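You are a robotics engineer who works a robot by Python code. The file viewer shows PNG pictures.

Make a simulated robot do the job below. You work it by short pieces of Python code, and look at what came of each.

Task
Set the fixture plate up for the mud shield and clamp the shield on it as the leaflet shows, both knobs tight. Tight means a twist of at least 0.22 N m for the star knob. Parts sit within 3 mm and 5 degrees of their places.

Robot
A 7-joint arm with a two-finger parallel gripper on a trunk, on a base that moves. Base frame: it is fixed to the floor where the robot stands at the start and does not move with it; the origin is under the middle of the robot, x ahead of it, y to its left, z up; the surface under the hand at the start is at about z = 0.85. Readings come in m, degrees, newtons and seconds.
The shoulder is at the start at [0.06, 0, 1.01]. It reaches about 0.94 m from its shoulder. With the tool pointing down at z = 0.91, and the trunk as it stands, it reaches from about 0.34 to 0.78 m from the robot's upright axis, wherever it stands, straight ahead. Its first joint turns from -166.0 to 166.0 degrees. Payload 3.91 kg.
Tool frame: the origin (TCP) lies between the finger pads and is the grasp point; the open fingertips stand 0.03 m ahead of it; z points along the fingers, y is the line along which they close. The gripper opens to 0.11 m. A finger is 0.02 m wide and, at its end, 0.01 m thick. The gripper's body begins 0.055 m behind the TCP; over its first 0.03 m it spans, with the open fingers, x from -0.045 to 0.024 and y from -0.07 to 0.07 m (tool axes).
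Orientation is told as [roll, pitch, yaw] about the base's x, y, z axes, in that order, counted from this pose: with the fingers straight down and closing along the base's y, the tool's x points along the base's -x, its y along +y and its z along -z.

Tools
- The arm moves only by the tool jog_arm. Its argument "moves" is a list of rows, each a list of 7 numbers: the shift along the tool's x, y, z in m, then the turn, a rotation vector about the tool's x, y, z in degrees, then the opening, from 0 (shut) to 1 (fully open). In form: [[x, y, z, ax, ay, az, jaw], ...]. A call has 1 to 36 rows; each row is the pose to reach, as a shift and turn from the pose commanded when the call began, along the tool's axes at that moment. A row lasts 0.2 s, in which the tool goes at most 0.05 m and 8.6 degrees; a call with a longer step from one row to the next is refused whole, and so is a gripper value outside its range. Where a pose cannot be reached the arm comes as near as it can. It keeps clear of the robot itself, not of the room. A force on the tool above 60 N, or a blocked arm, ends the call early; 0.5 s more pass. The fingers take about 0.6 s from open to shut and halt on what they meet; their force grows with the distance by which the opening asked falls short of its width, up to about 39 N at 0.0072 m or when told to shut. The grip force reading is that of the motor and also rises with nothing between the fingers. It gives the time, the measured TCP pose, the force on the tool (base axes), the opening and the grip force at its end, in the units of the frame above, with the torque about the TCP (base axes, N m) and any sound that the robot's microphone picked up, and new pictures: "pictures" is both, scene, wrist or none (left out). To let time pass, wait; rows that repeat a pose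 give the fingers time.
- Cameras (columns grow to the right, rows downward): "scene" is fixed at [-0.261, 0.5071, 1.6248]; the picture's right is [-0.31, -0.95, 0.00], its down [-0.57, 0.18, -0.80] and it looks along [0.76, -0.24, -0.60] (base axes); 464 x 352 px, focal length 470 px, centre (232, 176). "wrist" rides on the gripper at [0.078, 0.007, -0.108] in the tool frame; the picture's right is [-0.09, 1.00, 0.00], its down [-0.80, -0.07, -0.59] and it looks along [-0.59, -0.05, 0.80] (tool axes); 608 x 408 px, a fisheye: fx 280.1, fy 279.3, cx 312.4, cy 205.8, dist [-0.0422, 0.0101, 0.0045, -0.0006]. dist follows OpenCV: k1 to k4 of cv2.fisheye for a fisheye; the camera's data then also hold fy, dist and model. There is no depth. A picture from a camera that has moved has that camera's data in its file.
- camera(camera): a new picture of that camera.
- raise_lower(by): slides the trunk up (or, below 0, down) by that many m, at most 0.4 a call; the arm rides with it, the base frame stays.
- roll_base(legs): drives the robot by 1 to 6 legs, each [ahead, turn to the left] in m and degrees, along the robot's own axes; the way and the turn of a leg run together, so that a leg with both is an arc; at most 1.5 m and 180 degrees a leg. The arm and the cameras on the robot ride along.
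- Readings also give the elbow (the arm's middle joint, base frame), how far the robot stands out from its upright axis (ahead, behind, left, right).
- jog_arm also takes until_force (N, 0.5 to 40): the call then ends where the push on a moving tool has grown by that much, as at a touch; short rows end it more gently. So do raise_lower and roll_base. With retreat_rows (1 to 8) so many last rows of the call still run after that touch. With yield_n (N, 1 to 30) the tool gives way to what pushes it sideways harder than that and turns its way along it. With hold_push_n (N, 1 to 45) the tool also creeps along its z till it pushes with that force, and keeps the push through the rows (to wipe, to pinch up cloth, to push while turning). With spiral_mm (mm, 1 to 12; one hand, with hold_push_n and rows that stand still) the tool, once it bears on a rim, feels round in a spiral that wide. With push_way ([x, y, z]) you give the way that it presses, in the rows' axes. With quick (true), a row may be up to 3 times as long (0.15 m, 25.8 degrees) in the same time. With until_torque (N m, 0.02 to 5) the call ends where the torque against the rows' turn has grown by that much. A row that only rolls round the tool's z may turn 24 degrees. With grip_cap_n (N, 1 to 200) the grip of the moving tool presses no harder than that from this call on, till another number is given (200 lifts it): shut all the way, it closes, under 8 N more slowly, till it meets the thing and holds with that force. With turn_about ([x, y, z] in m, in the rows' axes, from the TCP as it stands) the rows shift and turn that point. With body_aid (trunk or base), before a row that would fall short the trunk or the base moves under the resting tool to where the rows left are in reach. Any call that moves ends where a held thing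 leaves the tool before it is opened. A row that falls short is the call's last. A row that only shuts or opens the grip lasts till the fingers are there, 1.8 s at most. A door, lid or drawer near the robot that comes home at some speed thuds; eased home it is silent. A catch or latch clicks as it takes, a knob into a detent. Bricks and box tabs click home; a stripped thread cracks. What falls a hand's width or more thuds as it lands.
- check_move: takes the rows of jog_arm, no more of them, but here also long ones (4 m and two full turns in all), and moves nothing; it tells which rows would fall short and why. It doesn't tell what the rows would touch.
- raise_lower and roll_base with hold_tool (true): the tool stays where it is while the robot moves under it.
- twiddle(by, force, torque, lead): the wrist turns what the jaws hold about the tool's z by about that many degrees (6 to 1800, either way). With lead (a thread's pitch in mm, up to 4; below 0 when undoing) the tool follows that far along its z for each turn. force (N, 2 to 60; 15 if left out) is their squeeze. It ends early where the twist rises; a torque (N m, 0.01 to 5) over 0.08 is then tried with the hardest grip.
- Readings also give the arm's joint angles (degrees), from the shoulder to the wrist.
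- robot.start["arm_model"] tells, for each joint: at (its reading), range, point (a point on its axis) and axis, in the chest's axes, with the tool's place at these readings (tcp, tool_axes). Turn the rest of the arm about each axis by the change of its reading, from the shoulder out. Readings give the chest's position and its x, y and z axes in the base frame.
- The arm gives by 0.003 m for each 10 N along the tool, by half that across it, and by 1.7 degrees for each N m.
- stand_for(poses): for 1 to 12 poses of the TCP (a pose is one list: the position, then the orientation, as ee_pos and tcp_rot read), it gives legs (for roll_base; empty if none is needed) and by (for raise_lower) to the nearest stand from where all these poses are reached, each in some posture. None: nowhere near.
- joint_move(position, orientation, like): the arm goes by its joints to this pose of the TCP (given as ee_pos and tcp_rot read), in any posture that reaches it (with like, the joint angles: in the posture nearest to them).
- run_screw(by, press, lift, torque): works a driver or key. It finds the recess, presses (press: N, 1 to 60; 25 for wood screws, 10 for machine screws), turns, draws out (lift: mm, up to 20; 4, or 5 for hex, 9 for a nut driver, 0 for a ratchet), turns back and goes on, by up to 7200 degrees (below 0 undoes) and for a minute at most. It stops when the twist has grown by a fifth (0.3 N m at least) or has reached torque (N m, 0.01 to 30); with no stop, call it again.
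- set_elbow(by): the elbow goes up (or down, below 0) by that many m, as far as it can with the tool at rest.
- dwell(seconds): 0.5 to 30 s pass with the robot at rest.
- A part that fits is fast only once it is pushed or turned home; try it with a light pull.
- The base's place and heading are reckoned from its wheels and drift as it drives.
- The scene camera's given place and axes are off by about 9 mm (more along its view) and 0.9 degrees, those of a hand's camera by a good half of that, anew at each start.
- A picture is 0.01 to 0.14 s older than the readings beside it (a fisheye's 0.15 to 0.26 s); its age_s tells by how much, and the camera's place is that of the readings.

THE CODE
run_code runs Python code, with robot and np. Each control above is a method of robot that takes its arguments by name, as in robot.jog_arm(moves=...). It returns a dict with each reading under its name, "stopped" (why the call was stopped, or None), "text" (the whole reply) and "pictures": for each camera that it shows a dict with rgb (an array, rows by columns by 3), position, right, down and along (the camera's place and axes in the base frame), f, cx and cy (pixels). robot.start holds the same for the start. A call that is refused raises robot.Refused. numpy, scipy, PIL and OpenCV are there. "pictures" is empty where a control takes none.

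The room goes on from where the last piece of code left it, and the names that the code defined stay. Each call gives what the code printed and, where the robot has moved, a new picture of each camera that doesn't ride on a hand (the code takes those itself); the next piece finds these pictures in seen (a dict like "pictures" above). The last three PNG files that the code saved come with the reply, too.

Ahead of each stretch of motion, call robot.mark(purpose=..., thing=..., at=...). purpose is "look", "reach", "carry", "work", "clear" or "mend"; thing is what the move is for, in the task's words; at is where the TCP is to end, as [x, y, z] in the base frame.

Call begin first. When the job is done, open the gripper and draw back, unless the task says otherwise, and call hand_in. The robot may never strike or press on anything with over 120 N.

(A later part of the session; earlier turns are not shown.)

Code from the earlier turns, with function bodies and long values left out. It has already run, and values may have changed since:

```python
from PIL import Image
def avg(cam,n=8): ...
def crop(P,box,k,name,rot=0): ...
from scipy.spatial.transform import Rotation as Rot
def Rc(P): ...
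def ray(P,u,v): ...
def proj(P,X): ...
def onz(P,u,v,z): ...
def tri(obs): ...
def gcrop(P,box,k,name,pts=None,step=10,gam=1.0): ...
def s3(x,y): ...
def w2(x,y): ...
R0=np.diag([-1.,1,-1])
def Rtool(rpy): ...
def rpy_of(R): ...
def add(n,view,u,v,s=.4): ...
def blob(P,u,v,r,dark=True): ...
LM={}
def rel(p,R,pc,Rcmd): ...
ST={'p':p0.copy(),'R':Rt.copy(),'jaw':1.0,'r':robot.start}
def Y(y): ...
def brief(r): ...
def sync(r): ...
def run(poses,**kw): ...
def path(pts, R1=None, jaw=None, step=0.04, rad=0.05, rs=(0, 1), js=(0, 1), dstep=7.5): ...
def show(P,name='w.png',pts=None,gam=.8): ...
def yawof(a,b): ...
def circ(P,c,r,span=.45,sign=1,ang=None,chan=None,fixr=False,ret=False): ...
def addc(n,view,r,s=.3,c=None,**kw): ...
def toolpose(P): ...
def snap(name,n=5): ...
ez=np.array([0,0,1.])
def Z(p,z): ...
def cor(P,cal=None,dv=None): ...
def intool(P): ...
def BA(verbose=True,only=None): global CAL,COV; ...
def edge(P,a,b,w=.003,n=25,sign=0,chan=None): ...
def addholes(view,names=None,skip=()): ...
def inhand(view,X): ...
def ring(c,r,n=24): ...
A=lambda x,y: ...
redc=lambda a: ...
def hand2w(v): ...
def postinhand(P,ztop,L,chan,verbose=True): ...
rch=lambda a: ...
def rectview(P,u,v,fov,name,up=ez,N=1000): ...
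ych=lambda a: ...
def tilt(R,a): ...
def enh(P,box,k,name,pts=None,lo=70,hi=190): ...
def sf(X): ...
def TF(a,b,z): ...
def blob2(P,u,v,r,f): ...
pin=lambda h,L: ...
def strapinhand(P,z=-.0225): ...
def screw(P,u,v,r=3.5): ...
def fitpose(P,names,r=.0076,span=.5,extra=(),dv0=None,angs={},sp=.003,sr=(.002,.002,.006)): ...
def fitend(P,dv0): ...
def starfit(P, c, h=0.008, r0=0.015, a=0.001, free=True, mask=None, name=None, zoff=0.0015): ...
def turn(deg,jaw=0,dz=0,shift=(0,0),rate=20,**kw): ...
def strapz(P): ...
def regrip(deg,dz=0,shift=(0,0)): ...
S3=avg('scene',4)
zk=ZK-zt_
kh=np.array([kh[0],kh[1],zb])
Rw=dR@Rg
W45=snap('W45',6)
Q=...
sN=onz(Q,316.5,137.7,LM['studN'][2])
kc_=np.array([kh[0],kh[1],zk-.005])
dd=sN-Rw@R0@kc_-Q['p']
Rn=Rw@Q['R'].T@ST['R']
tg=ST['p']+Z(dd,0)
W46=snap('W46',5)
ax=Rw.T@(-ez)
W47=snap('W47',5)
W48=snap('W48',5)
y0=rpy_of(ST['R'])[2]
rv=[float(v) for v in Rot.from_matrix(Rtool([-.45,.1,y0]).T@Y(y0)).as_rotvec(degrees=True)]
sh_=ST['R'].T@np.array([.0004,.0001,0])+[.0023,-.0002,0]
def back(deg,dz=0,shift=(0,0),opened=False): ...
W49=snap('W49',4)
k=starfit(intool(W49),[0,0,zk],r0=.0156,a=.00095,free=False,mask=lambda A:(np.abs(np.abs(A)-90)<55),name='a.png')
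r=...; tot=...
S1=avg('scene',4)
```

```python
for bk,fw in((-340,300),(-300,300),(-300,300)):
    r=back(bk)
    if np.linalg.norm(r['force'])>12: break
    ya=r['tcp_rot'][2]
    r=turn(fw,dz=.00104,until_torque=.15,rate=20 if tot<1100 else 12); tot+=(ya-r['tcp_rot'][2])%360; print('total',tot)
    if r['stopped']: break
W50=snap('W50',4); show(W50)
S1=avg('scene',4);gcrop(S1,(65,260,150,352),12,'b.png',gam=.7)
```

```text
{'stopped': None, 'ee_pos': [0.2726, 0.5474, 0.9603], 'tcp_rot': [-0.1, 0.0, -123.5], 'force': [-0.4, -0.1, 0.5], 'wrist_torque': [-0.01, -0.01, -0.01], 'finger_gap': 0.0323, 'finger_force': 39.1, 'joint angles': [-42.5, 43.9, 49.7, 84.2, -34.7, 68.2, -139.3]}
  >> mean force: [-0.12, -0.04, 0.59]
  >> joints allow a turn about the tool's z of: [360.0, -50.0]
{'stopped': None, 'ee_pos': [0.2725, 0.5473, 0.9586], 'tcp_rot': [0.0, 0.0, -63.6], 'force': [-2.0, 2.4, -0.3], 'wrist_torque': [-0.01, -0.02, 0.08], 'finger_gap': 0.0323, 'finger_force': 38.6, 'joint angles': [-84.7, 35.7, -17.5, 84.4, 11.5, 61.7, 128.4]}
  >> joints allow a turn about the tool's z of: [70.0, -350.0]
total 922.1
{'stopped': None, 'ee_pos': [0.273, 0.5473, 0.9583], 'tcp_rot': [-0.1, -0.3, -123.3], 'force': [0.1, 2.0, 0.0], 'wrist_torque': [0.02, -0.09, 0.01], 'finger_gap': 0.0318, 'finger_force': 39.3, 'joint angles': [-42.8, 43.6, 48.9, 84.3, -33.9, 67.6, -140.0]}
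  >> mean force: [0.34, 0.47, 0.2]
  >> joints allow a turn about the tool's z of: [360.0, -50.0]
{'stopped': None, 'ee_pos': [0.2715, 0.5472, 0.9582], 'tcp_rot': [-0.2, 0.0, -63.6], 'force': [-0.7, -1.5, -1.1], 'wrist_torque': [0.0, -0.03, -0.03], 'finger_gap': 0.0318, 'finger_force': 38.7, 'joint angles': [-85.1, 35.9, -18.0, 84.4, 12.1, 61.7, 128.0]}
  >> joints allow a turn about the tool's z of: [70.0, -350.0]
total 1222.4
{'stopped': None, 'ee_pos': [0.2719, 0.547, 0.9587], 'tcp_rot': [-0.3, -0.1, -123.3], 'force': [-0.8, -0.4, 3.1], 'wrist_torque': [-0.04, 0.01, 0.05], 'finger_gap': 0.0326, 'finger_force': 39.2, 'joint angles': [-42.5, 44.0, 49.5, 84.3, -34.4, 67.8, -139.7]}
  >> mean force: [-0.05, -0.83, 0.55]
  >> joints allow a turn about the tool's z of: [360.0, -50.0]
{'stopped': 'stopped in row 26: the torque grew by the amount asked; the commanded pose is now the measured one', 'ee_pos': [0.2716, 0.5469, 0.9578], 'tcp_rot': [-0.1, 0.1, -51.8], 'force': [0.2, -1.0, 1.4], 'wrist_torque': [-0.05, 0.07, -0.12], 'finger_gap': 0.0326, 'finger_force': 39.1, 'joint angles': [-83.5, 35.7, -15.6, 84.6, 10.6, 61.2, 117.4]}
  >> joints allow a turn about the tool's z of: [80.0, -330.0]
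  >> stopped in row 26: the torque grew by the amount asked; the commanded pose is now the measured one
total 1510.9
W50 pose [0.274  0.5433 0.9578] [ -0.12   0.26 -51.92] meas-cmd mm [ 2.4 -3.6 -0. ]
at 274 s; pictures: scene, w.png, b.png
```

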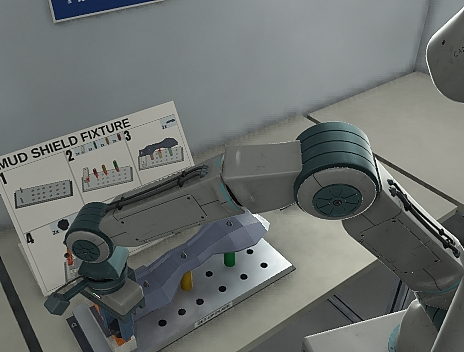

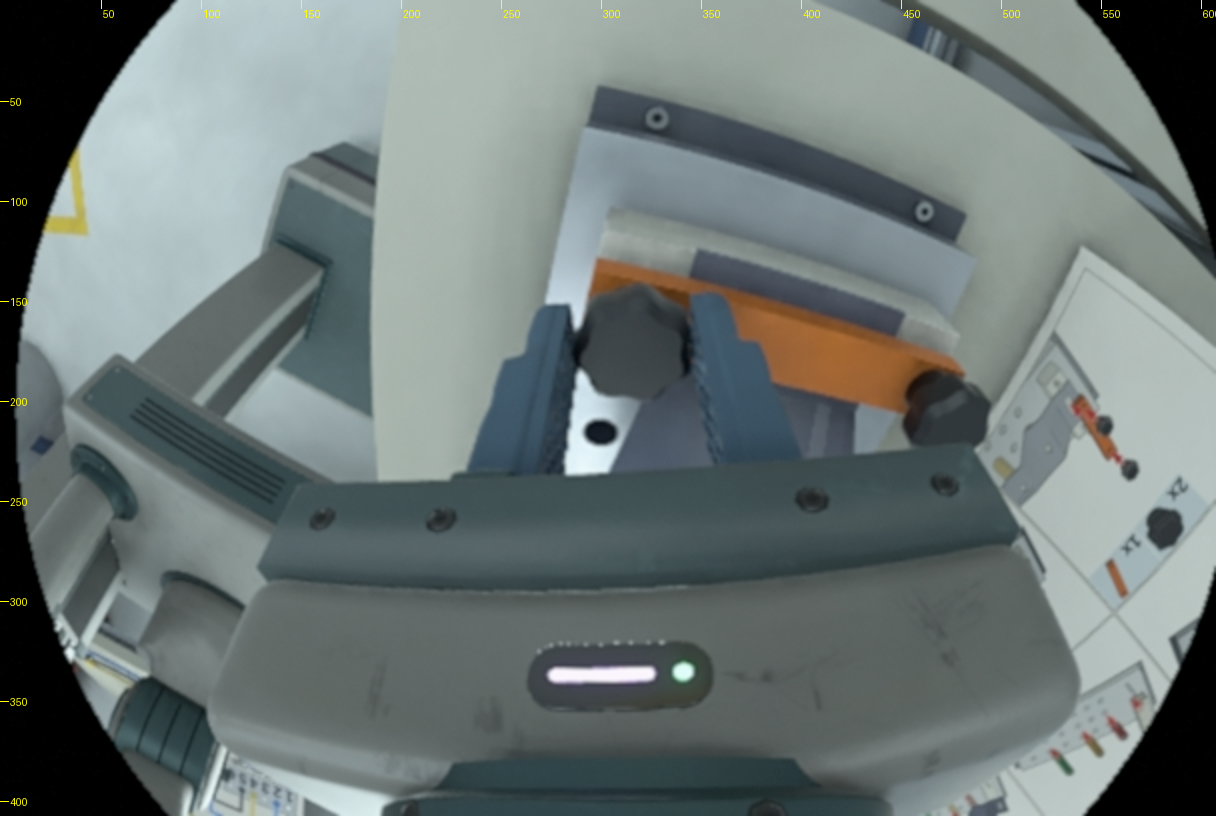

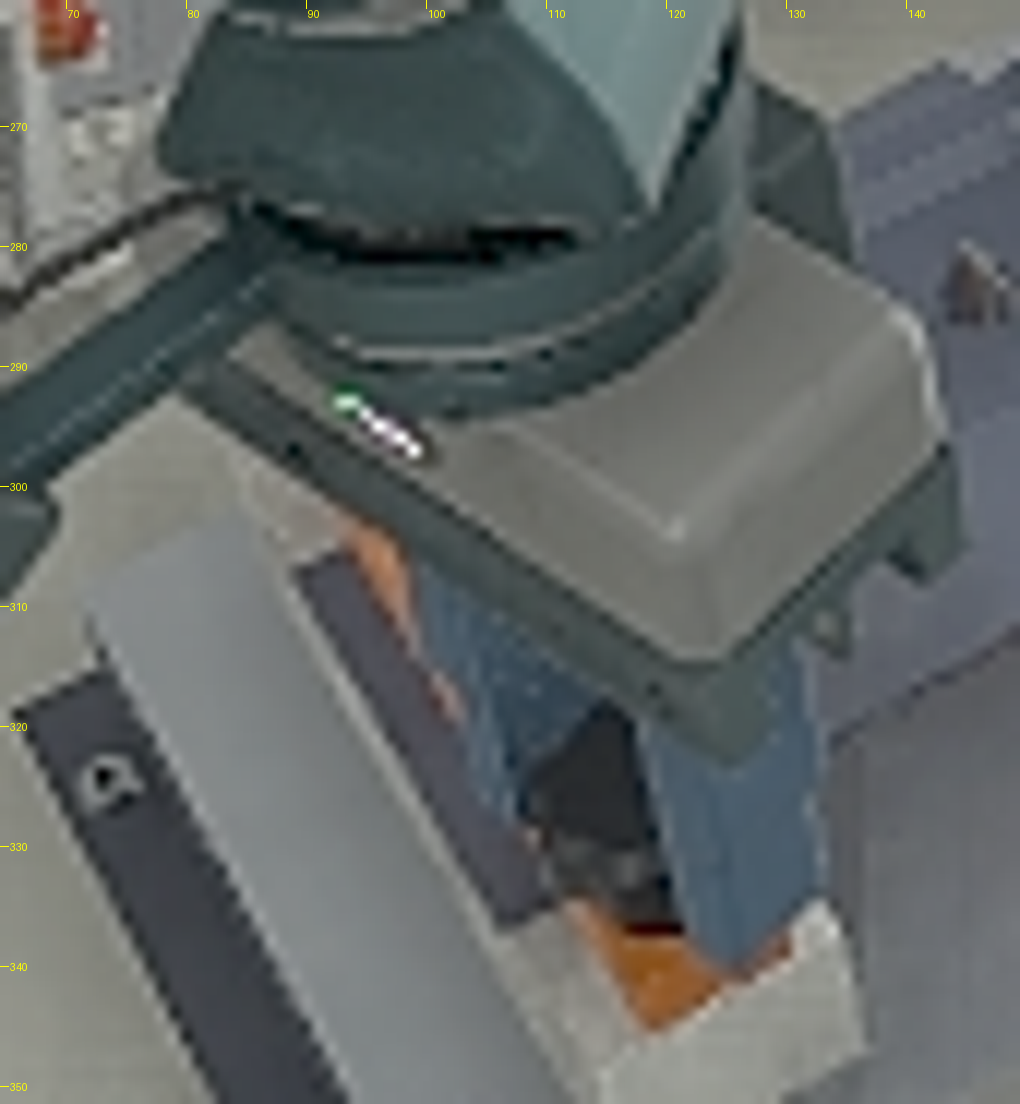

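```python
def nudge(deg,n=3,**kw):
    r=robot.jog_arm(moves=[[0,0,0,0,0,float(deg*(i+1)/n),0] for i in range(n)],**kw); sync(r); brief(r); return r
p1=starfit(intool(W50),[0,0,zk],r0=.0156,a=.00095,free=False,mask=lambda A:(np.abs(np.abs(A)-90)<55))
r=nudge(1.2,until_torque=.55)
```

```text
star [-0.68  0.08] phase 15.0 [15.6   0.95  8.  ] med 0.91
{'stopped': None, 'ee_pos': [0.2716, 0.5469, 0.9578], 'tcp_rot': [-0.2, 0.1, -52.7], 'force': [0.6, -1.5, 0.1], 'wrist_torque': [0.01, -0.03, 0.22], 'finger_gap': 0.0326, 'finger_force': 39.0, 'joint angles': [-83.6, 35.7, -15.8, 84.6, 10.7, 61.2, 118.0]}
  >> joints allow a turn about the tool's z of: [80.0, -340.0]
at 275 s; pictures: scene
```

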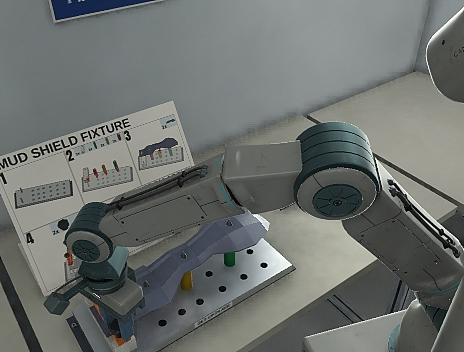

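```python
r=nudge(15,n=30,until_torque=.18)
W51=snap('W51',4); p2=starfit(intool(W51),[0,0,zk],r0=.0156,a=.00095,free=False,mask=lambda A:(np.abs(np.abs(A)-90)<55))
Image.fromarray(np.hstack([W50['rgb'][130:215,275:360],W51['rgb'][130:215,275:360]])).resize((1360,680),Image.BICUBIC).save('a.png')
```

```text
{'stopped': None, 'ee_pos': [0.2716, 0.547, 0.9577], 'tcp_rot': [-0.2, 0.0, -67.3], 'force': [0.2, 0.3, 0.0], 'wrist_torque': [-0.08, 0.05, 0.23], 'finger_gap': 0.0326, 'finger_force': 39.1, 'joint angles': [-85.6, 36.1, -19.0, 84.6, 12.8, 61.4, 131.2]}
  >> joints allow a turn about the tool's z of: [70.0, -350.0]
W51 pose [0.2733 0.5445 0.9576] [ -0.13   0.29 -67.29] meas-cmd mm [ 1.7 -2.5 -0.1]
star [-0.75 -0.33] phase 13.3 [15.6   0.95  8.  ] med 0.66
at 282 s; pictures: scene, a.png
```

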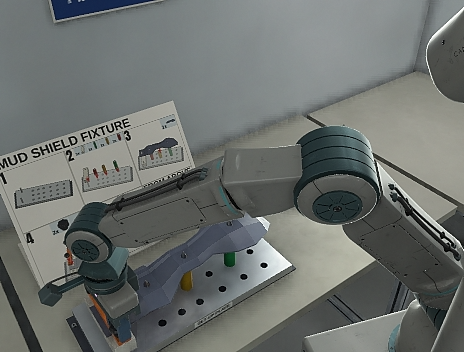

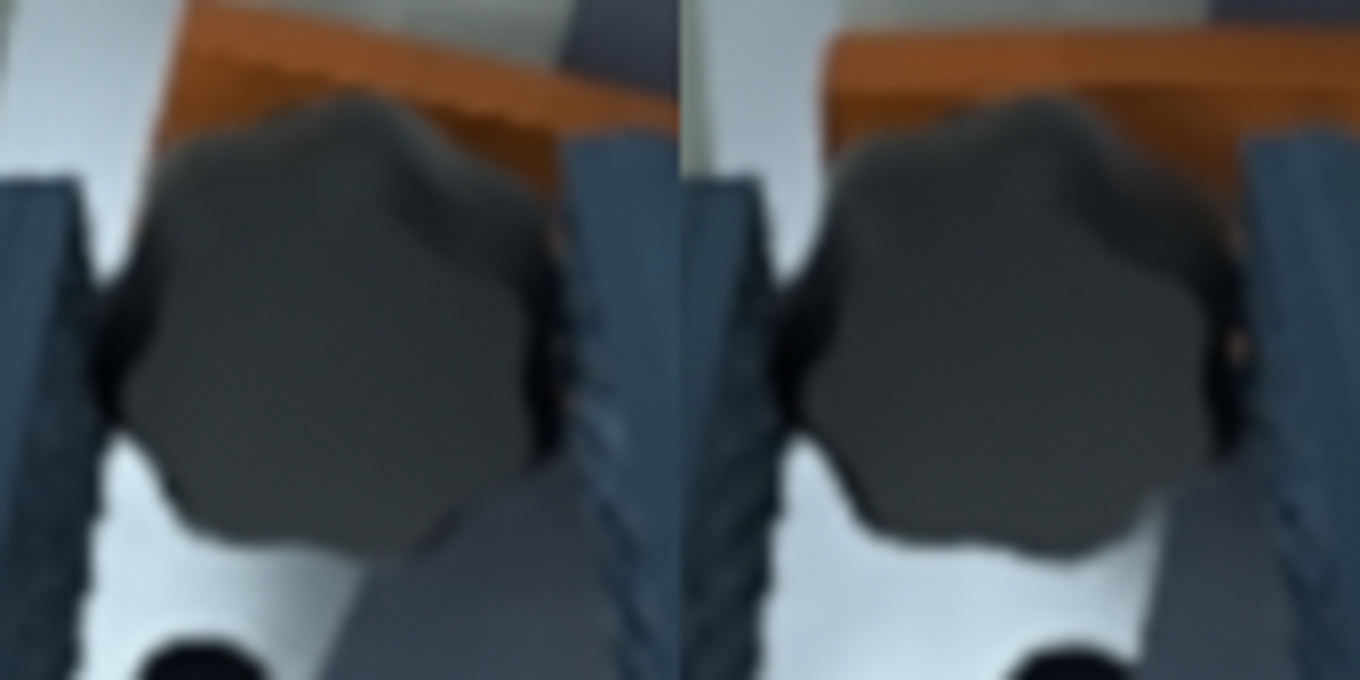

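```python
r=nudge(56,n=14,until_torque=.15)
W52=snap('W52',4); show(W52)
S1=avg('scene',4);gcrop(S1,(65,195,300,352),6,'b.png')
```

```text
{'stopped': 'stopped in row 6: the torque grew by the amount asked; the commanded pose is now the measured one', 'ee_pos': [0.2716, 0.547, 0.9577], 'tcp_rot': [-0.1, -0.1, -89.1], 'force': [-0.1, -1.3, 0.4], 'wrist_torque': [0.04, -0.06, -0.27], 'finger_gap': 0.0326, 'finger_force': 39.2, 'joint angles': [-88.7, 36.9, -23.7, 84.5, 15.9, 62.1, 150.7]}
  >> joints allow a turn about the tool's z of: [40.0, -360.0]
  >> stopped in row 6: the torque grew by the amount asked; the commanded pose is now the measured one
W52 pose [0.2734 0.5433 0.9566] [ -0.1   -0.03 -88.89] meas-cmd mm [ 1.8 -3.7 -1.1]
at 284 s; pictures: scene, w.png, b.png
```

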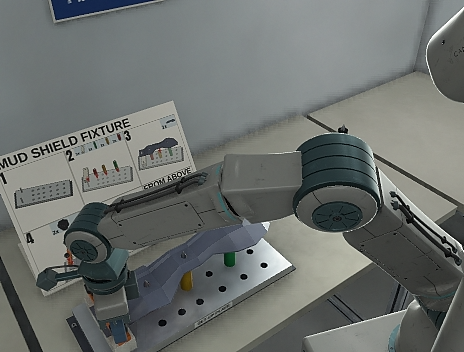

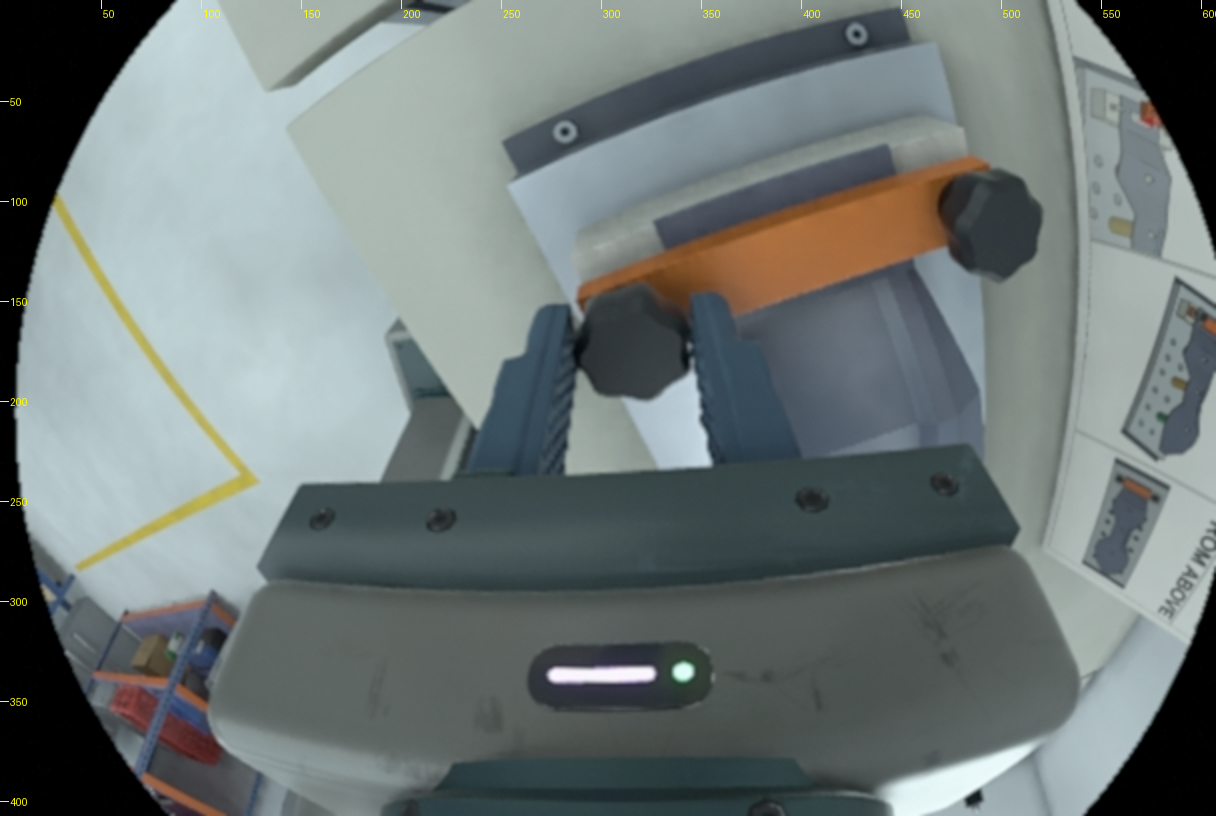

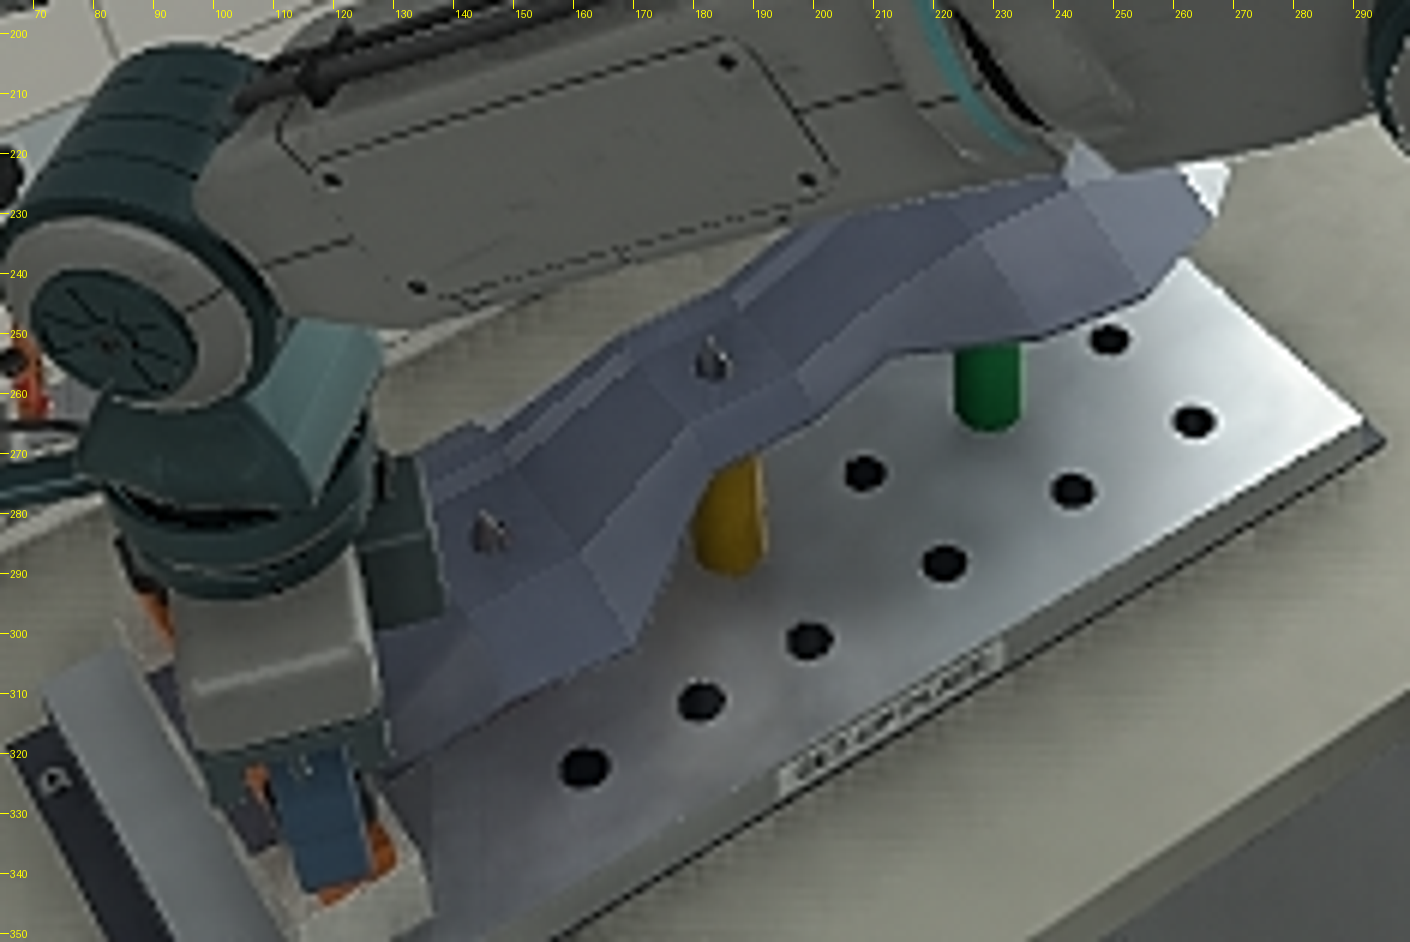

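```python
r=nudge(6,n=3)
```

```text
{'stopped': None, 'ee_pos': [0.2727, 0.5467, 0.957], 'tcp_rot': [-0.1, -0.1, -93.7], 'force': [1.5, -1.2, 0.8], 'wrist_torque': [0.02, 0.1, 0.48], 'finger_gap': 0.0326, 'finger_force': 38.7, 'joint angles': [-89.3, 37.0, -24.7, 84.5, 16.6, 62.2, 154.8]}
  >> joints allow a turn about the tool's z of: [40.0, -360.0]
at 285 s; pictures: scene
```

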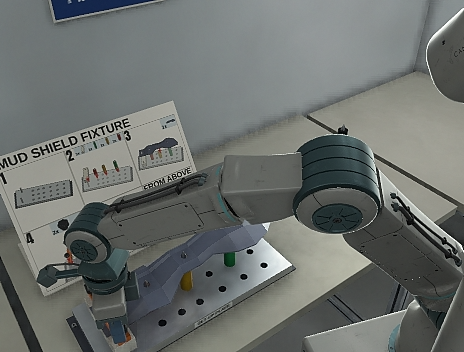

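```python
pz=ST['p'].copy(); pf=np.array([.3784,.5835,.9575])
robot.mark(purpose='clear',thing='second star knob',at=Z(pz,.99).tolist())
r=run([(pz,ST['R'],.47)]); sync(r); pz=ST['p'].copy()
robot.mark(purpose='reach',thing='star knob',at=pf.tolist())
ps=path([Z(pz,.998),Z(pf,.998),Z(pf,.978)],Y(15),.47,step=.03,rad=.02,rs=(0.0,1),dstep=8.3); ps+=[ps[-1]]
r=run(ps)
W53=snap('W53',4); show(W53); k=starfit(W53,Z(LM['studF'],.9425),r0=.0156,a=.00095,free=False,name='a.png'); d=inhand('W53',k[0]); print(d*1e3)
assert np.hypot(*d[:2])<.005
tg=Z(ST['p']+hand2w([d[0],d[1],0]),.958)
r=run(path([Z(tg,.972),tg],step=.01,rad=.003),until_force=8)
if not r['stopped'] and abs(r['force'][2])<4:
    r=run([(ST['p'],ST['R'],0)]); sync(r)
W54=snap('W54',4); k=starfit(intool(W54),[0,0,-.015],r0=.0156,a=.00095,free=False,mask=lambda A:(np.abs(np.abs(A)-90)<55),name='b.png')
```

```text
{'stopped': None, 'ee_pos': [0.2725, 0.5464, 0.9565], 'tcp_rot': [-0.1, -0.1, -94.5], 'force': [0.2, 0.5, -0.3], 'wrist_torque': [-0.01, 0.05, -0.01], 'finger_gap': 0.0514, 'finger_force': 0.1, 'joint angles': [-89.5, 37.0, -24.9, 84.7, 16.7, 62.1, 155.6]}
  >> mean force: [-0.03, -0.52, 0.32]
  >> joints allow a turn about the tool's z of: [40.0, -360.0]
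{'stopped': None, 'ee_pos': [0.3776, 0.5843, 0.9801], 'tcp_rot': [-0.1, 0.0, 14.8], 'force': [-0.2, -0.9, 0.0], 'wrist_torque': [0.01, -0.01, 0.02], 'finger_gap': 0.0514, 'finger_force': 0.1, 'joint angles': [-65.7, 45.8, -1.2, 61.0, 0.8, 73.3, 49.7]}
  >> joints allow a turn about the tool's z of: [140.0, -240.0]
W53 pose [0.3783 0.5842 0.98  ] [-0.16  0.04 14.99] meas-cmd mm [-0.1  0.7  2. ]
star [378.19 583.75] phase 26.7 [15.6   0.95  8.  ] med 0.35
[ -0.2205  -0.2516 -37.4649]
{'stopped': None, 'ee_pos': [0.377, 0.5836, 0.958], 'tcp_rot': [-0.2, 0.0, 14.6], 'force': [-0.2, -0.2, 1.3], 'wrist_torque': [-0.03, 0.03, 0.03], 'finger_gap': 0.0514, 'finger_force': 0.1, 'joint angles': [-65.7, 46.4, -1.1, 63.2, 0.8, 70.5, 49.9]}
  >> joints allow a turn about the tool's z of: [140.0, -250.0]
{'stopped': None, 'ee_pos': [0.3758, 0.5839, 0.9585], 'tcp_rot': [-0.2, 0.0, 14.6], 'force': [-0.3, -1.3, 0.0], 'wrist_torque': [0.02, 0.06, 0.02], 'finger_gap': 0.0322, 'finger_force': 39.3, 'joint angles': [-65.7, 46.5, -1.1, 63.0, 0.8, 70.7, 49.9]}
  >> mean force: [0.11, -0.46, 0.92]
  >> joints allow a turn about the tool's z of: [140.0, -250.0]
W54 pose [0.3781 0.5831 0.9596] [-0.16  0.13 14.87] meas-cmd mm [ 2.3 -0.8  1.1]
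star [-0.96 -0.13] phase 10.7 [15.6   0.95  8.  ] med 0.18
at 291 s; pictures: scene, w.png, a.png, b.png
```

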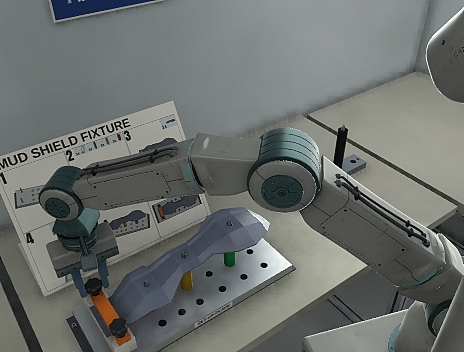

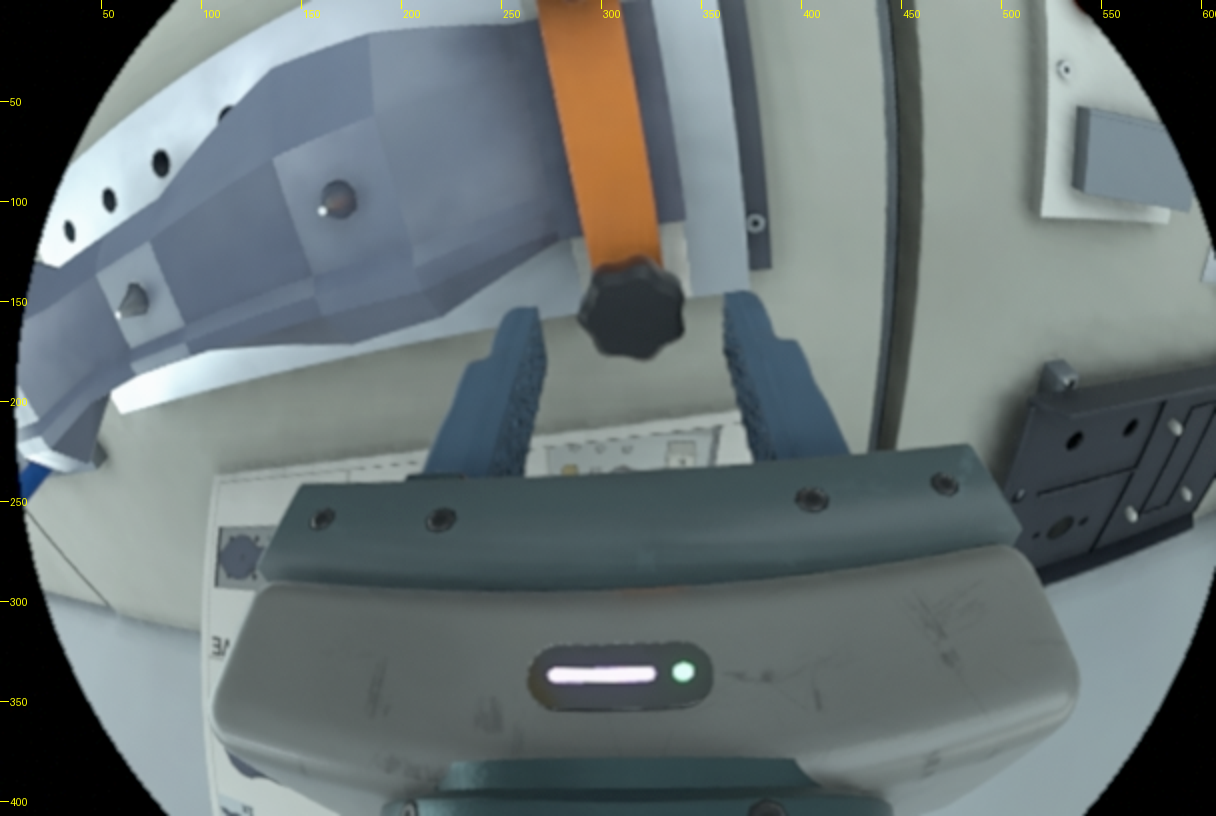

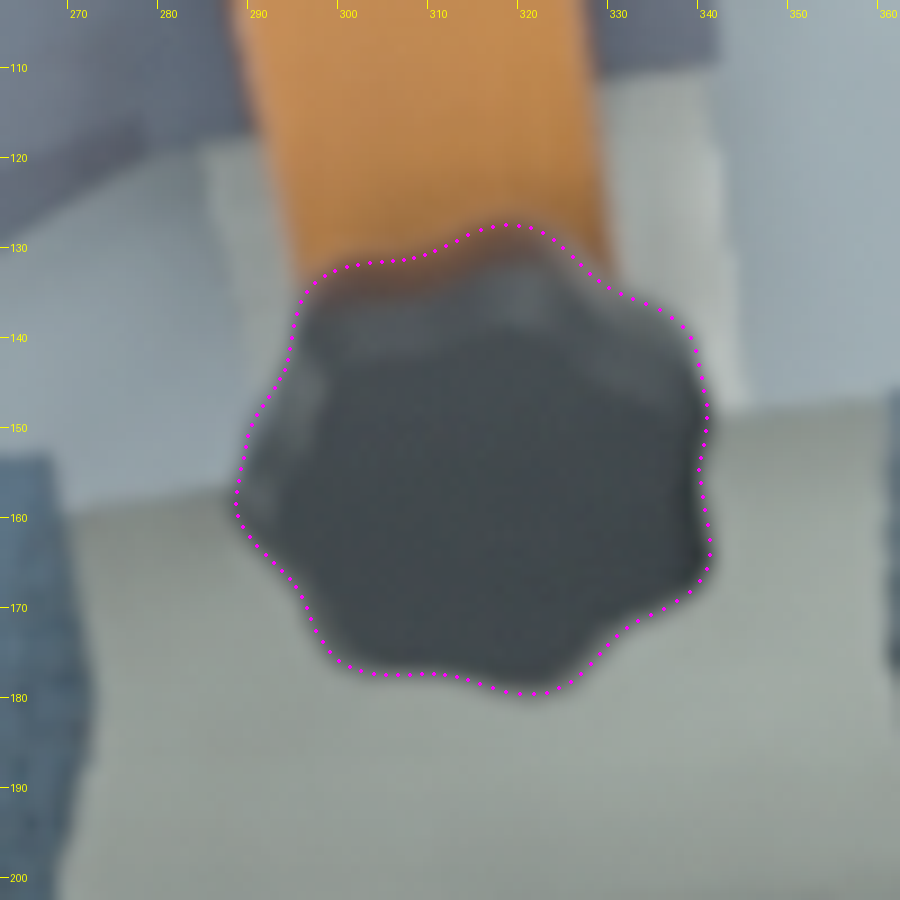

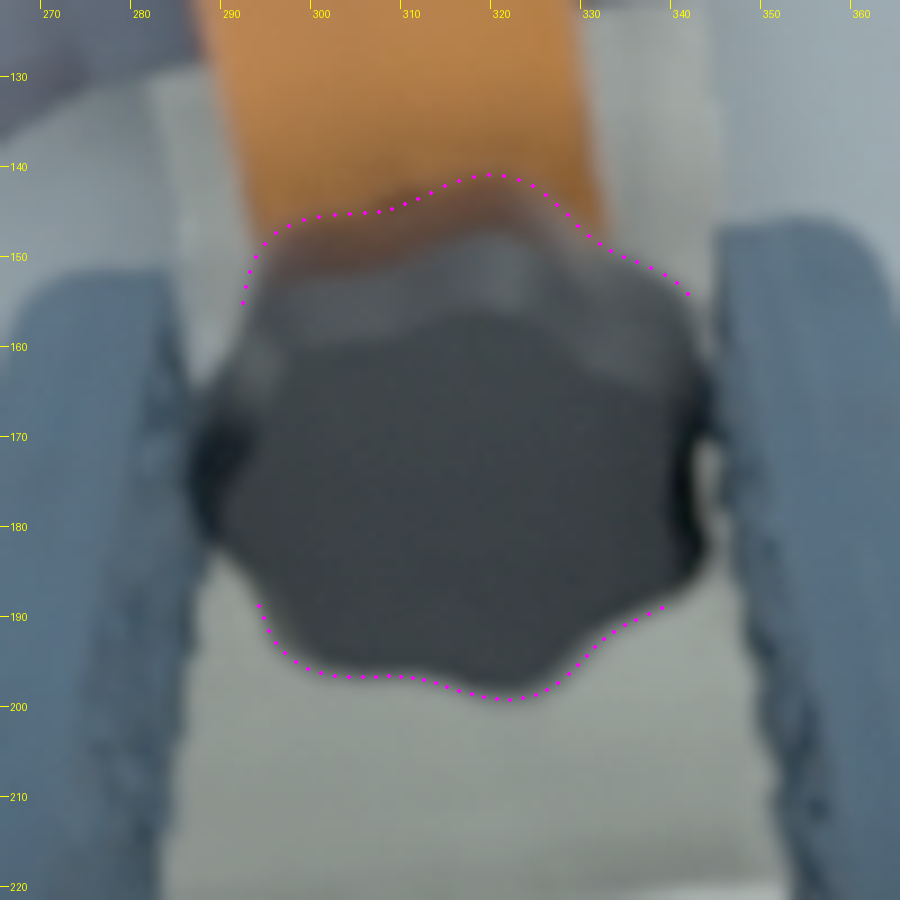

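```python
robot.mark(purpose='work',thing='star knob',at=ST['p'].tolist())
r=nudge(130,n=26,until_torque=.32,turn_about=[.0008,0,.02])
W55=snap('W55',4); k=starfit(intool(W55),[0,0,-.015],r0=.0156,a=.00095,free=False,mask=lambda A:(np.abs(np.abs(A)-90)<55)); show(W55)
S1=avg('scene',4);gcrop(S1,(65,260,150,352),12,'b.png',gam=.7)
```

```text
{'stopped': None, 'ee_pos': [0.3786, 0.5845, 0.9592], 'tcp_rot': [-0.2, 0.3, -114.6], 'force': [4.0, 2.3, 1.1], 'wrist_torque': [0.27, 0.01, 0.16], 'finger_gap': 0.0322, 'finger_force': 39.2, 'joint angles': [-79.6, 49.1, -29.1, 63.4, 23.0, 72.4, 166.9]}
  >> joints allow a turn about the tool's z of: [10.0, -360.0]
W55 pose [0.3786 0.5814 0.9586] [  -0.31    0.43 -114.54] meas-cmd mm [ 0.  -3.1 -0.6]
star [-0.76  0.15] phase 8.8 [15.6   0.95  8.  ] med 0.33
at 297 s; pictures: scene, w.png, b.png
```

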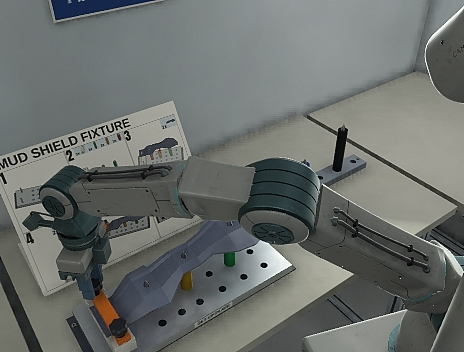

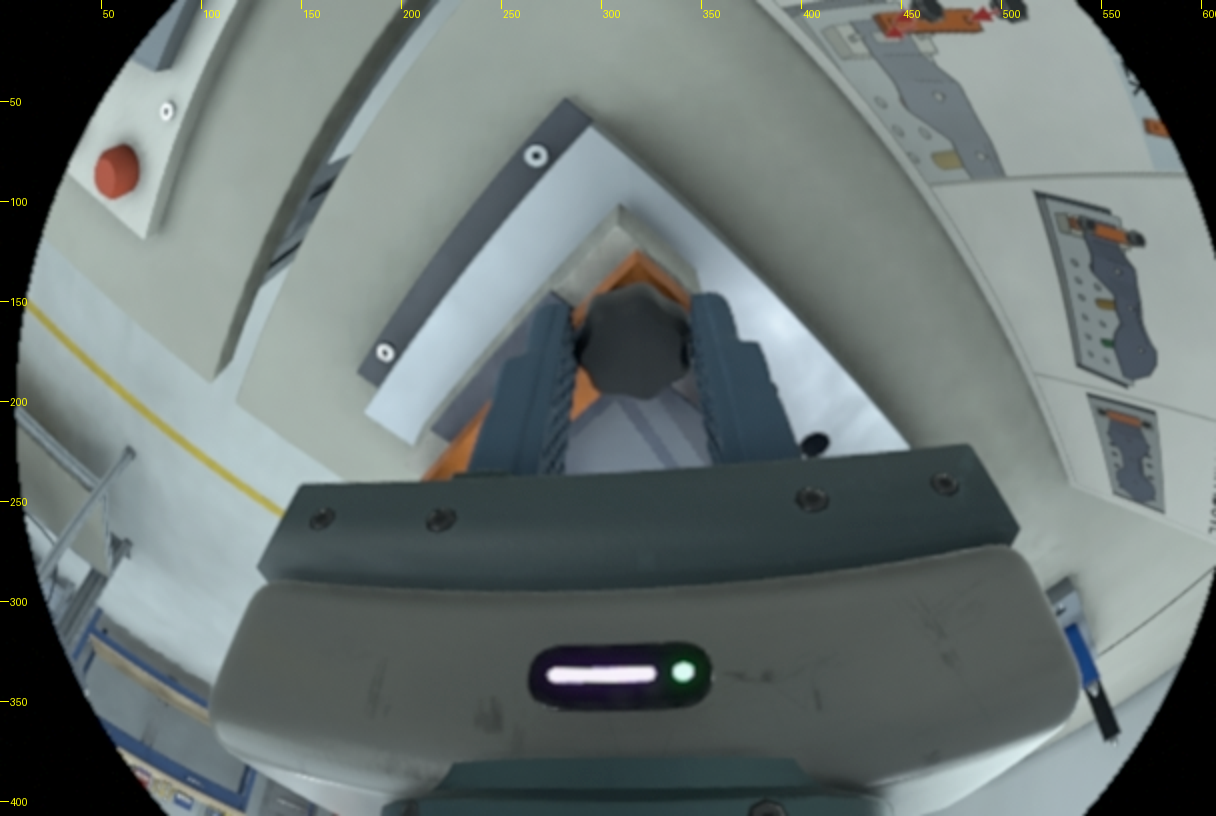

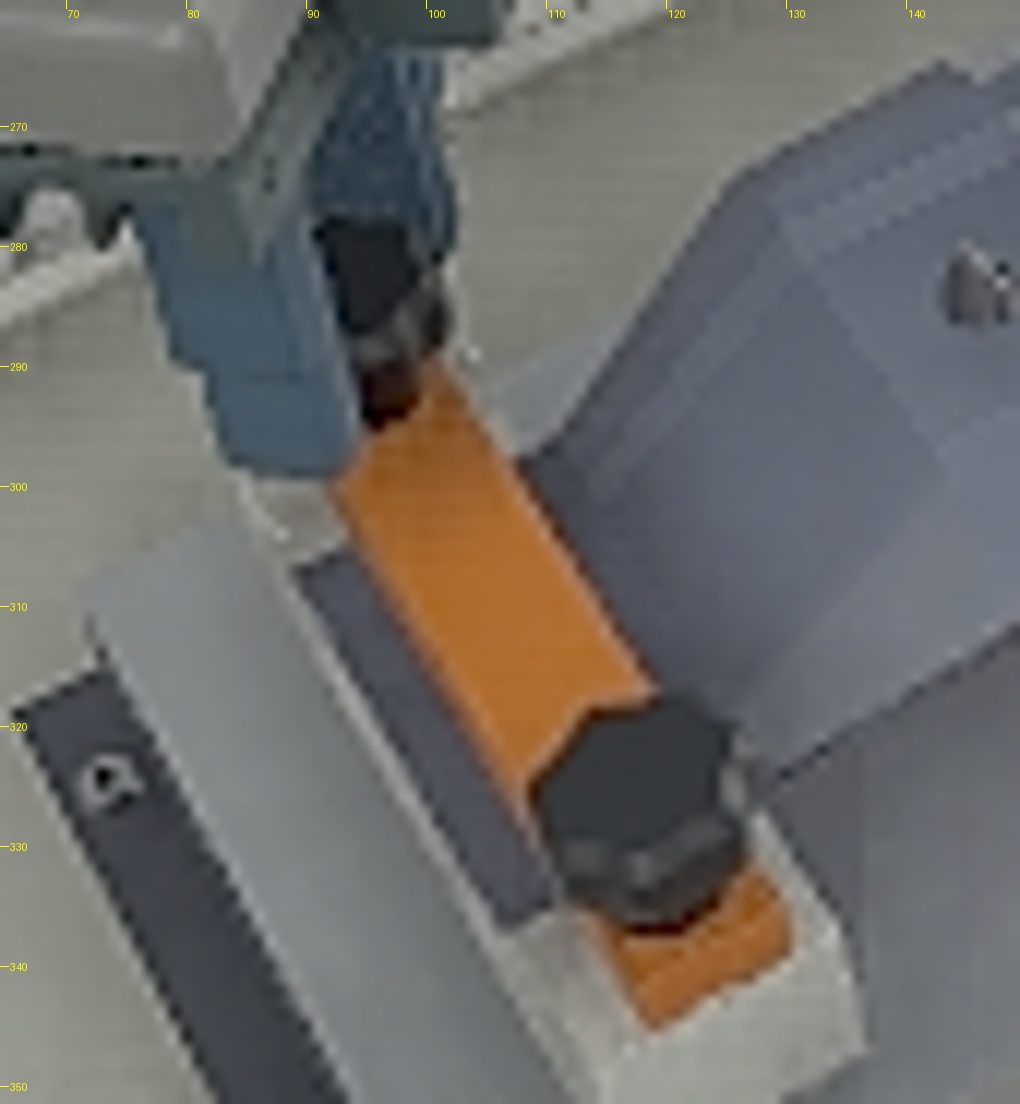

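```python
r=back(-150,dz=.0005)
W56=snap('W56',4); k=starfit(intool(W56),[0,0,-.0155],r0=.0156,a=.00095,free=False,mask=lambda A:(np.abs(np.abs(A)-90)<55))
ya=r['tcp_rot'][2]
r=nudge(140,n=35,until_torque=.34,turn_about=[float(np.clip(-k[0][0],-.0015,.0015)),0,.02]); print('turned',(ya-r['tcp_rot'][2])%360)
W57=snap('W57',4); k=starfit(intool(W57),[0,0,-.0155],r0=.0156,a=.00095,free=False,mask=lambda A:(np.abs(np.abs(A)-90)<55)); show(W57)
```

```text
{'stopped': None, 'ee_pos': [0.3773, 0.5829, 0.9587], 'tcp_rot': [0.0, 0.0, 35.3], 'force': [-0.2, -1.0, 0.0], 'wrist_torque': [0.0, 0.01, 0.01], 'finger_gap': 0.0321, 'finger_force': 38.9, 'joint angles': [-63.5, 46.2, 3.1, 63.7, -2.3, 70.1, 31.2]}
  >> mean force: [-0.37, -0.93, 0.07]
  >> joints allow a turn about the tool's z of: [160.0, -230.0]
W56 pose [0.3761 0.5818 0.9585] [-0.1   0.14 35.36] meas-cmd mm [-1.2 -1.1 -0.2]
star [ 0.94 -0.33] phase 16.4 [15.6   0.95  8.  ] med 0.32
{'stopped': 'stopped in row 12: the torque grew by the amount asked; the commanded pose is now the measured one', 'ee_pos': [0.376, 0.5849, 0.9581], 'tcp_rot': [-0.2, 0.3, -9.2], 'force': [0.1, 3.3, -0.4], 'wrist_torque': [-0.32, 0.16, -0.19], 'finger_gap': 0.0321, 'finger_force': 38.5, 'joint angles': [-68.3, 46.6, -6.0, 63.2, 4.7, 70.7, 71.7]}
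  >> joints allow a turn about the tool's z of: [120.0, -270.0]
  >> stopped in row 12: the torque grew by the amount asked; the commanded pose is now the measured one
turned 44.5
W57 pose [0.3776 0.5829 0.9579] [-0.19  0.22 -9.12] meas-cmd mm [ 1.6 -2.  -0.2]
star [ 0.85 -0.22] phase 15.5 [15.6   0.95  8.  ] med 0.23
at 305 s; pictures: scene, w.png
```

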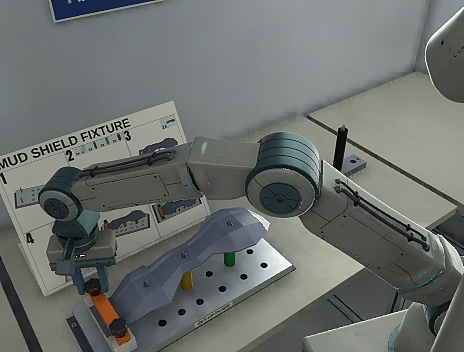

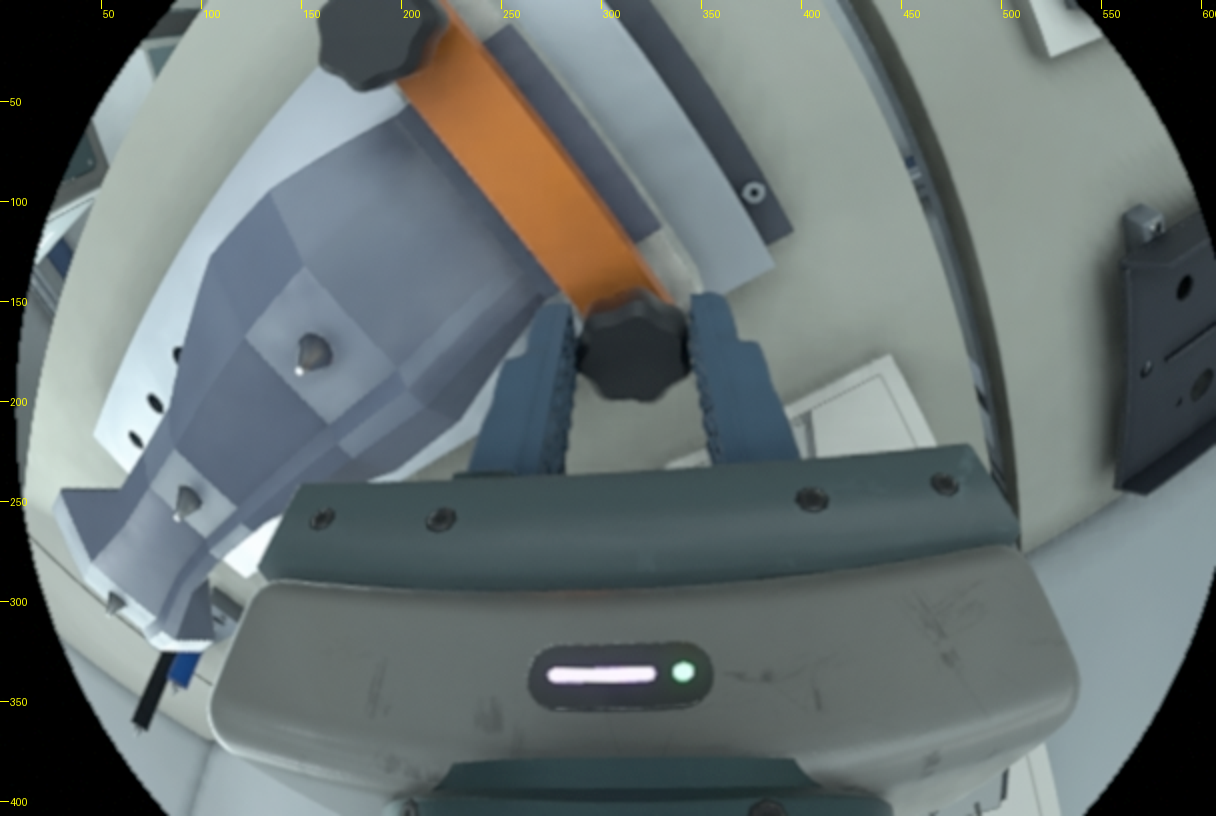

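```python
r=nudge(6,n=3)
```

```text
{'stopped': None, 'ee_pos': [0.376, 0.5851, 0.9581], 'tcp_rot': [-0.3, 0.1, -13.8], 'force': [-0.4, 4.5, 0.2], 'wrist_torque': [-0.24, 0.14, 0.37], 'finger_gap': 0.0321, 'finger_force': 39.2, 'joint angles': [-68.7, 46.7, -6.9, 63.1, 5.4, 70.8, 75.9]}
  >> joints allow a turn about the tool's z of: [110.0, -280.0]
at 306 s; pictures: scene
```

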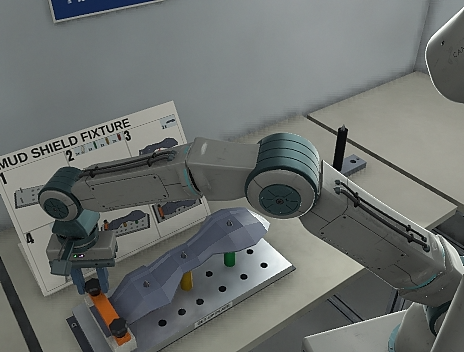

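```python
pz=ST['p'].copy(); pn=np.array([.2720,.5470,.958])
robot.mark(purpose='clear',thing='star knob',at=Z(pz,.99).tolist())
r=run([(pz,ST['R'],.47)]); sync(r); pz=ST['p'].copy()
robot.mark(purpose='reach',thing='second star knob',at=pn.tolist())
ps=path([Z(pz,.998),Z(pn,.998),Z(pn,.978)],Y(0),.47,step=.022,rad=.02); ps+=[ps[-1]]
r=run(ps)
W58=snap('W58',4); k=starfit(W58,Z(LM['studN'],.9415),r0=.0156,a=.00095,free=False); d=inhand('W58',k[0]); print(d*1e3)
assert np.hypot(*d[:2])<.005
tg=Z(ST['p']+hand2w([d[0]-.0005,d[1],0]),.958)
r=run(path([Z(tg,.972),tg],step=.01,rad=.003),until_force=8)
if not r['stopped'] and abs(r['force'][2])<4:
    r=run([(ST['p'],ST['R'],0)]); sync(r)
    robot.mark(purpose='work',thing='second star knob',at=ST['p'].tolist())
    r=nudge(1.5,n=3)
```

```text
{'stopped': None, 'ee_pos': [0.377, 0.5824, 0.9589], 'tcp_rot': [-0.2, 0.2, -14.0], 'force': [0.4, -0.8, -0.8], 'wrist_torque': [-0.04, -0.01, -0.01], 'finger_gap': 0.0522, 'finger_force': 0.1, 'joint angles': [-68.7, 46.7, -6.9, 63.0, 5.4, 70.9, 76.0]}
  >> mean force: [-0.39, 0.39, -0.12]
  >> joints allow a turn about the tool's z of: [110.0, -280.0]
{'stopped': None, 'ee_pos': [0.2704, 0.5487, 0.9771], 'tcp_rot': [0.1, -0.1, -1.0], 'force': [-0.1, -0.4, -0.2], 'wrist_torque': [-0.01, 0.04, 0.02], 'finger_gap': 0.0522, 'finger_force': 0.1, 'joint angles': [-75.7, 33.8, -3.5, 82.9, 2.1, 63.2, 72.7]}
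  >> joints allow a turn about the tool's z of: [130.0, -280.0]
W58 pose [0.2698 0.5495 0.9773] [ 0.13  0.08 -0.76] meas-cmd mm [-2.2  2.5 -0.7]
star [271.04 547.41] phase 23.6 [15.6   0.95  8.  ] med 0.51
[  1.3597  -2.1393 -35.7644]
{'stopped': None, 'ee_pos': [0.2708, 0.5457, 0.9583], 'tcp_rot': [0.1, -0.1, -1.0], 'force': [-0.6, -0.3, -0.3], 'wrist_torque': [-0.02, 0.01, -0.01], 'finger_gap': 0.0522, 'finger_force': 0.0, 'joint angles': [-75.4, 34.7, -3.4, 84.8, 2.2, 60.5, 72.4]}
  >> joints allow a turn about the tool's z of: [130.0, -280.0]
{'stopped': None, 'ee_pos': [0.2709, 0.5459, 0.958], 'tcp_rot': [0.0, 0.0, -1.0], 'force': [0.5, 1.0, 0.4], 'wrist_torque': [0.44, -0.14, 0.03], 'finger_gap': 0.0326, 'finger_force': 39.3, 'joint angles': [-75.4, 34.8, -3.4, 84.6, 2.2, 60.6, 72.4]}
  >> mean force: [0.03, -0.66, 0.55]
  >> joints allow a turn about the tool's z of: [130.0, -280.0]
{'stopped': None, 'ee_pos': [0.2709, 0.5459, 0.958], 'tcp_rot': [0.0, 0.0, -1.1], 'force': [1.4, 0.4, -0.2], 'wrist_torque': [-0.21, -0.02, 0.45], 'finger_gap': 0.0326, 'finger_force': 38.8, 'joint angles': [-75.5, 34.9, -3.4, 84.5, 2.2, 60.8, 72.6]}
  >> joints allow a turn about the tool's z of: [130.0, -280.0]
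at 313 s; pictures: scene
```

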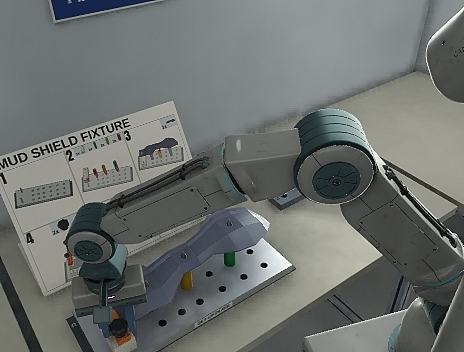

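```python
pz=ST['p'].copy(); end=np.array([.36,.30,1.17])
robot.mark(purpose='clear',thing='second star knob',at=end.tolist())
r=run([(pz,ST['R'],.5)]); sync(r); pz=ST['p'].copy()
ps=path([Z(pz,1.08),end],Y(0),.5,step=.04,rad=.05)
ps=[(p,R,.5 if i<3 else 1.) for i,(p,R,j) in enumerate(ps)]
r=run(ps)
S4=avg('scene',8); Q=cor(S4)
pts=np.r_[[LM['h1m']+ez*.063,LM['h3m']+ez*.088,LM['h5m']+ez*.113,Z(LM['studN'],.941),Z(LM['studF'],.941)],ring(LM['h3m'],.0128),ring(LM['h5m'],.0128)]
gcrop(S4,(65,195,300,352),6,'b.png',proj(Q,pts))
W59=snap('W59',5); show(W59)
Image.fromarray(np.clip(np.abs(S4['rgb'].astype(float)*S3['rgb'][:60,:40].mean()/S4['rgb'][:60,:40].mean()-S3['rgb'])*4,0,255).astype(np.uint8)).resize((928,704)).save('a.png')
```

```text
{'stopped': None, 'ee_pos': [0.2704, 0.5466, 0.9577], 'tcp_rot': [-0.2, 0.0, -2.0], 'force': [-0.7, -0.4, -0.8], 'wrist_torque': [-0.01, -0.03, -0.02], 'finger_gap': 0.0553, 'finger_force': 0.0, 'joint angles': [-75.6, 34.9, -3.6, 84.4, 2.3, 60.9, 73.4]}
  >> mean force: [0.33, -0.51, 0.15]
  >> joints allow a turn about the tool's z of: [130.0, -280.0]
{'stopped': None, 'ee_pos': [0.3616, 0.2979, 1.1679], 'tcp_rot': [0.3, 0.0, -0.3], 'force': [-0.3, 0.4, -1.1], 'wrist_torque': [0.02, 0.01, -0.03], 'finger_gap': 0.1103, 'finger_force': 0.0, 'joint angles': [-58.9, 0.3, -9.6, 98.6, 0.3, 80.9, 49.5]}
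  >> joints allow a turn about the tool's z of: [120.0, -220.0]
W59 pose [0.3617 0.298  1.1692] [ 0.24  0.08 -0.13] meas-cmd mm [ 1.7 -2.  -0.8]
at 316 s; pictures: scene, b.png, w.png, a.png
```

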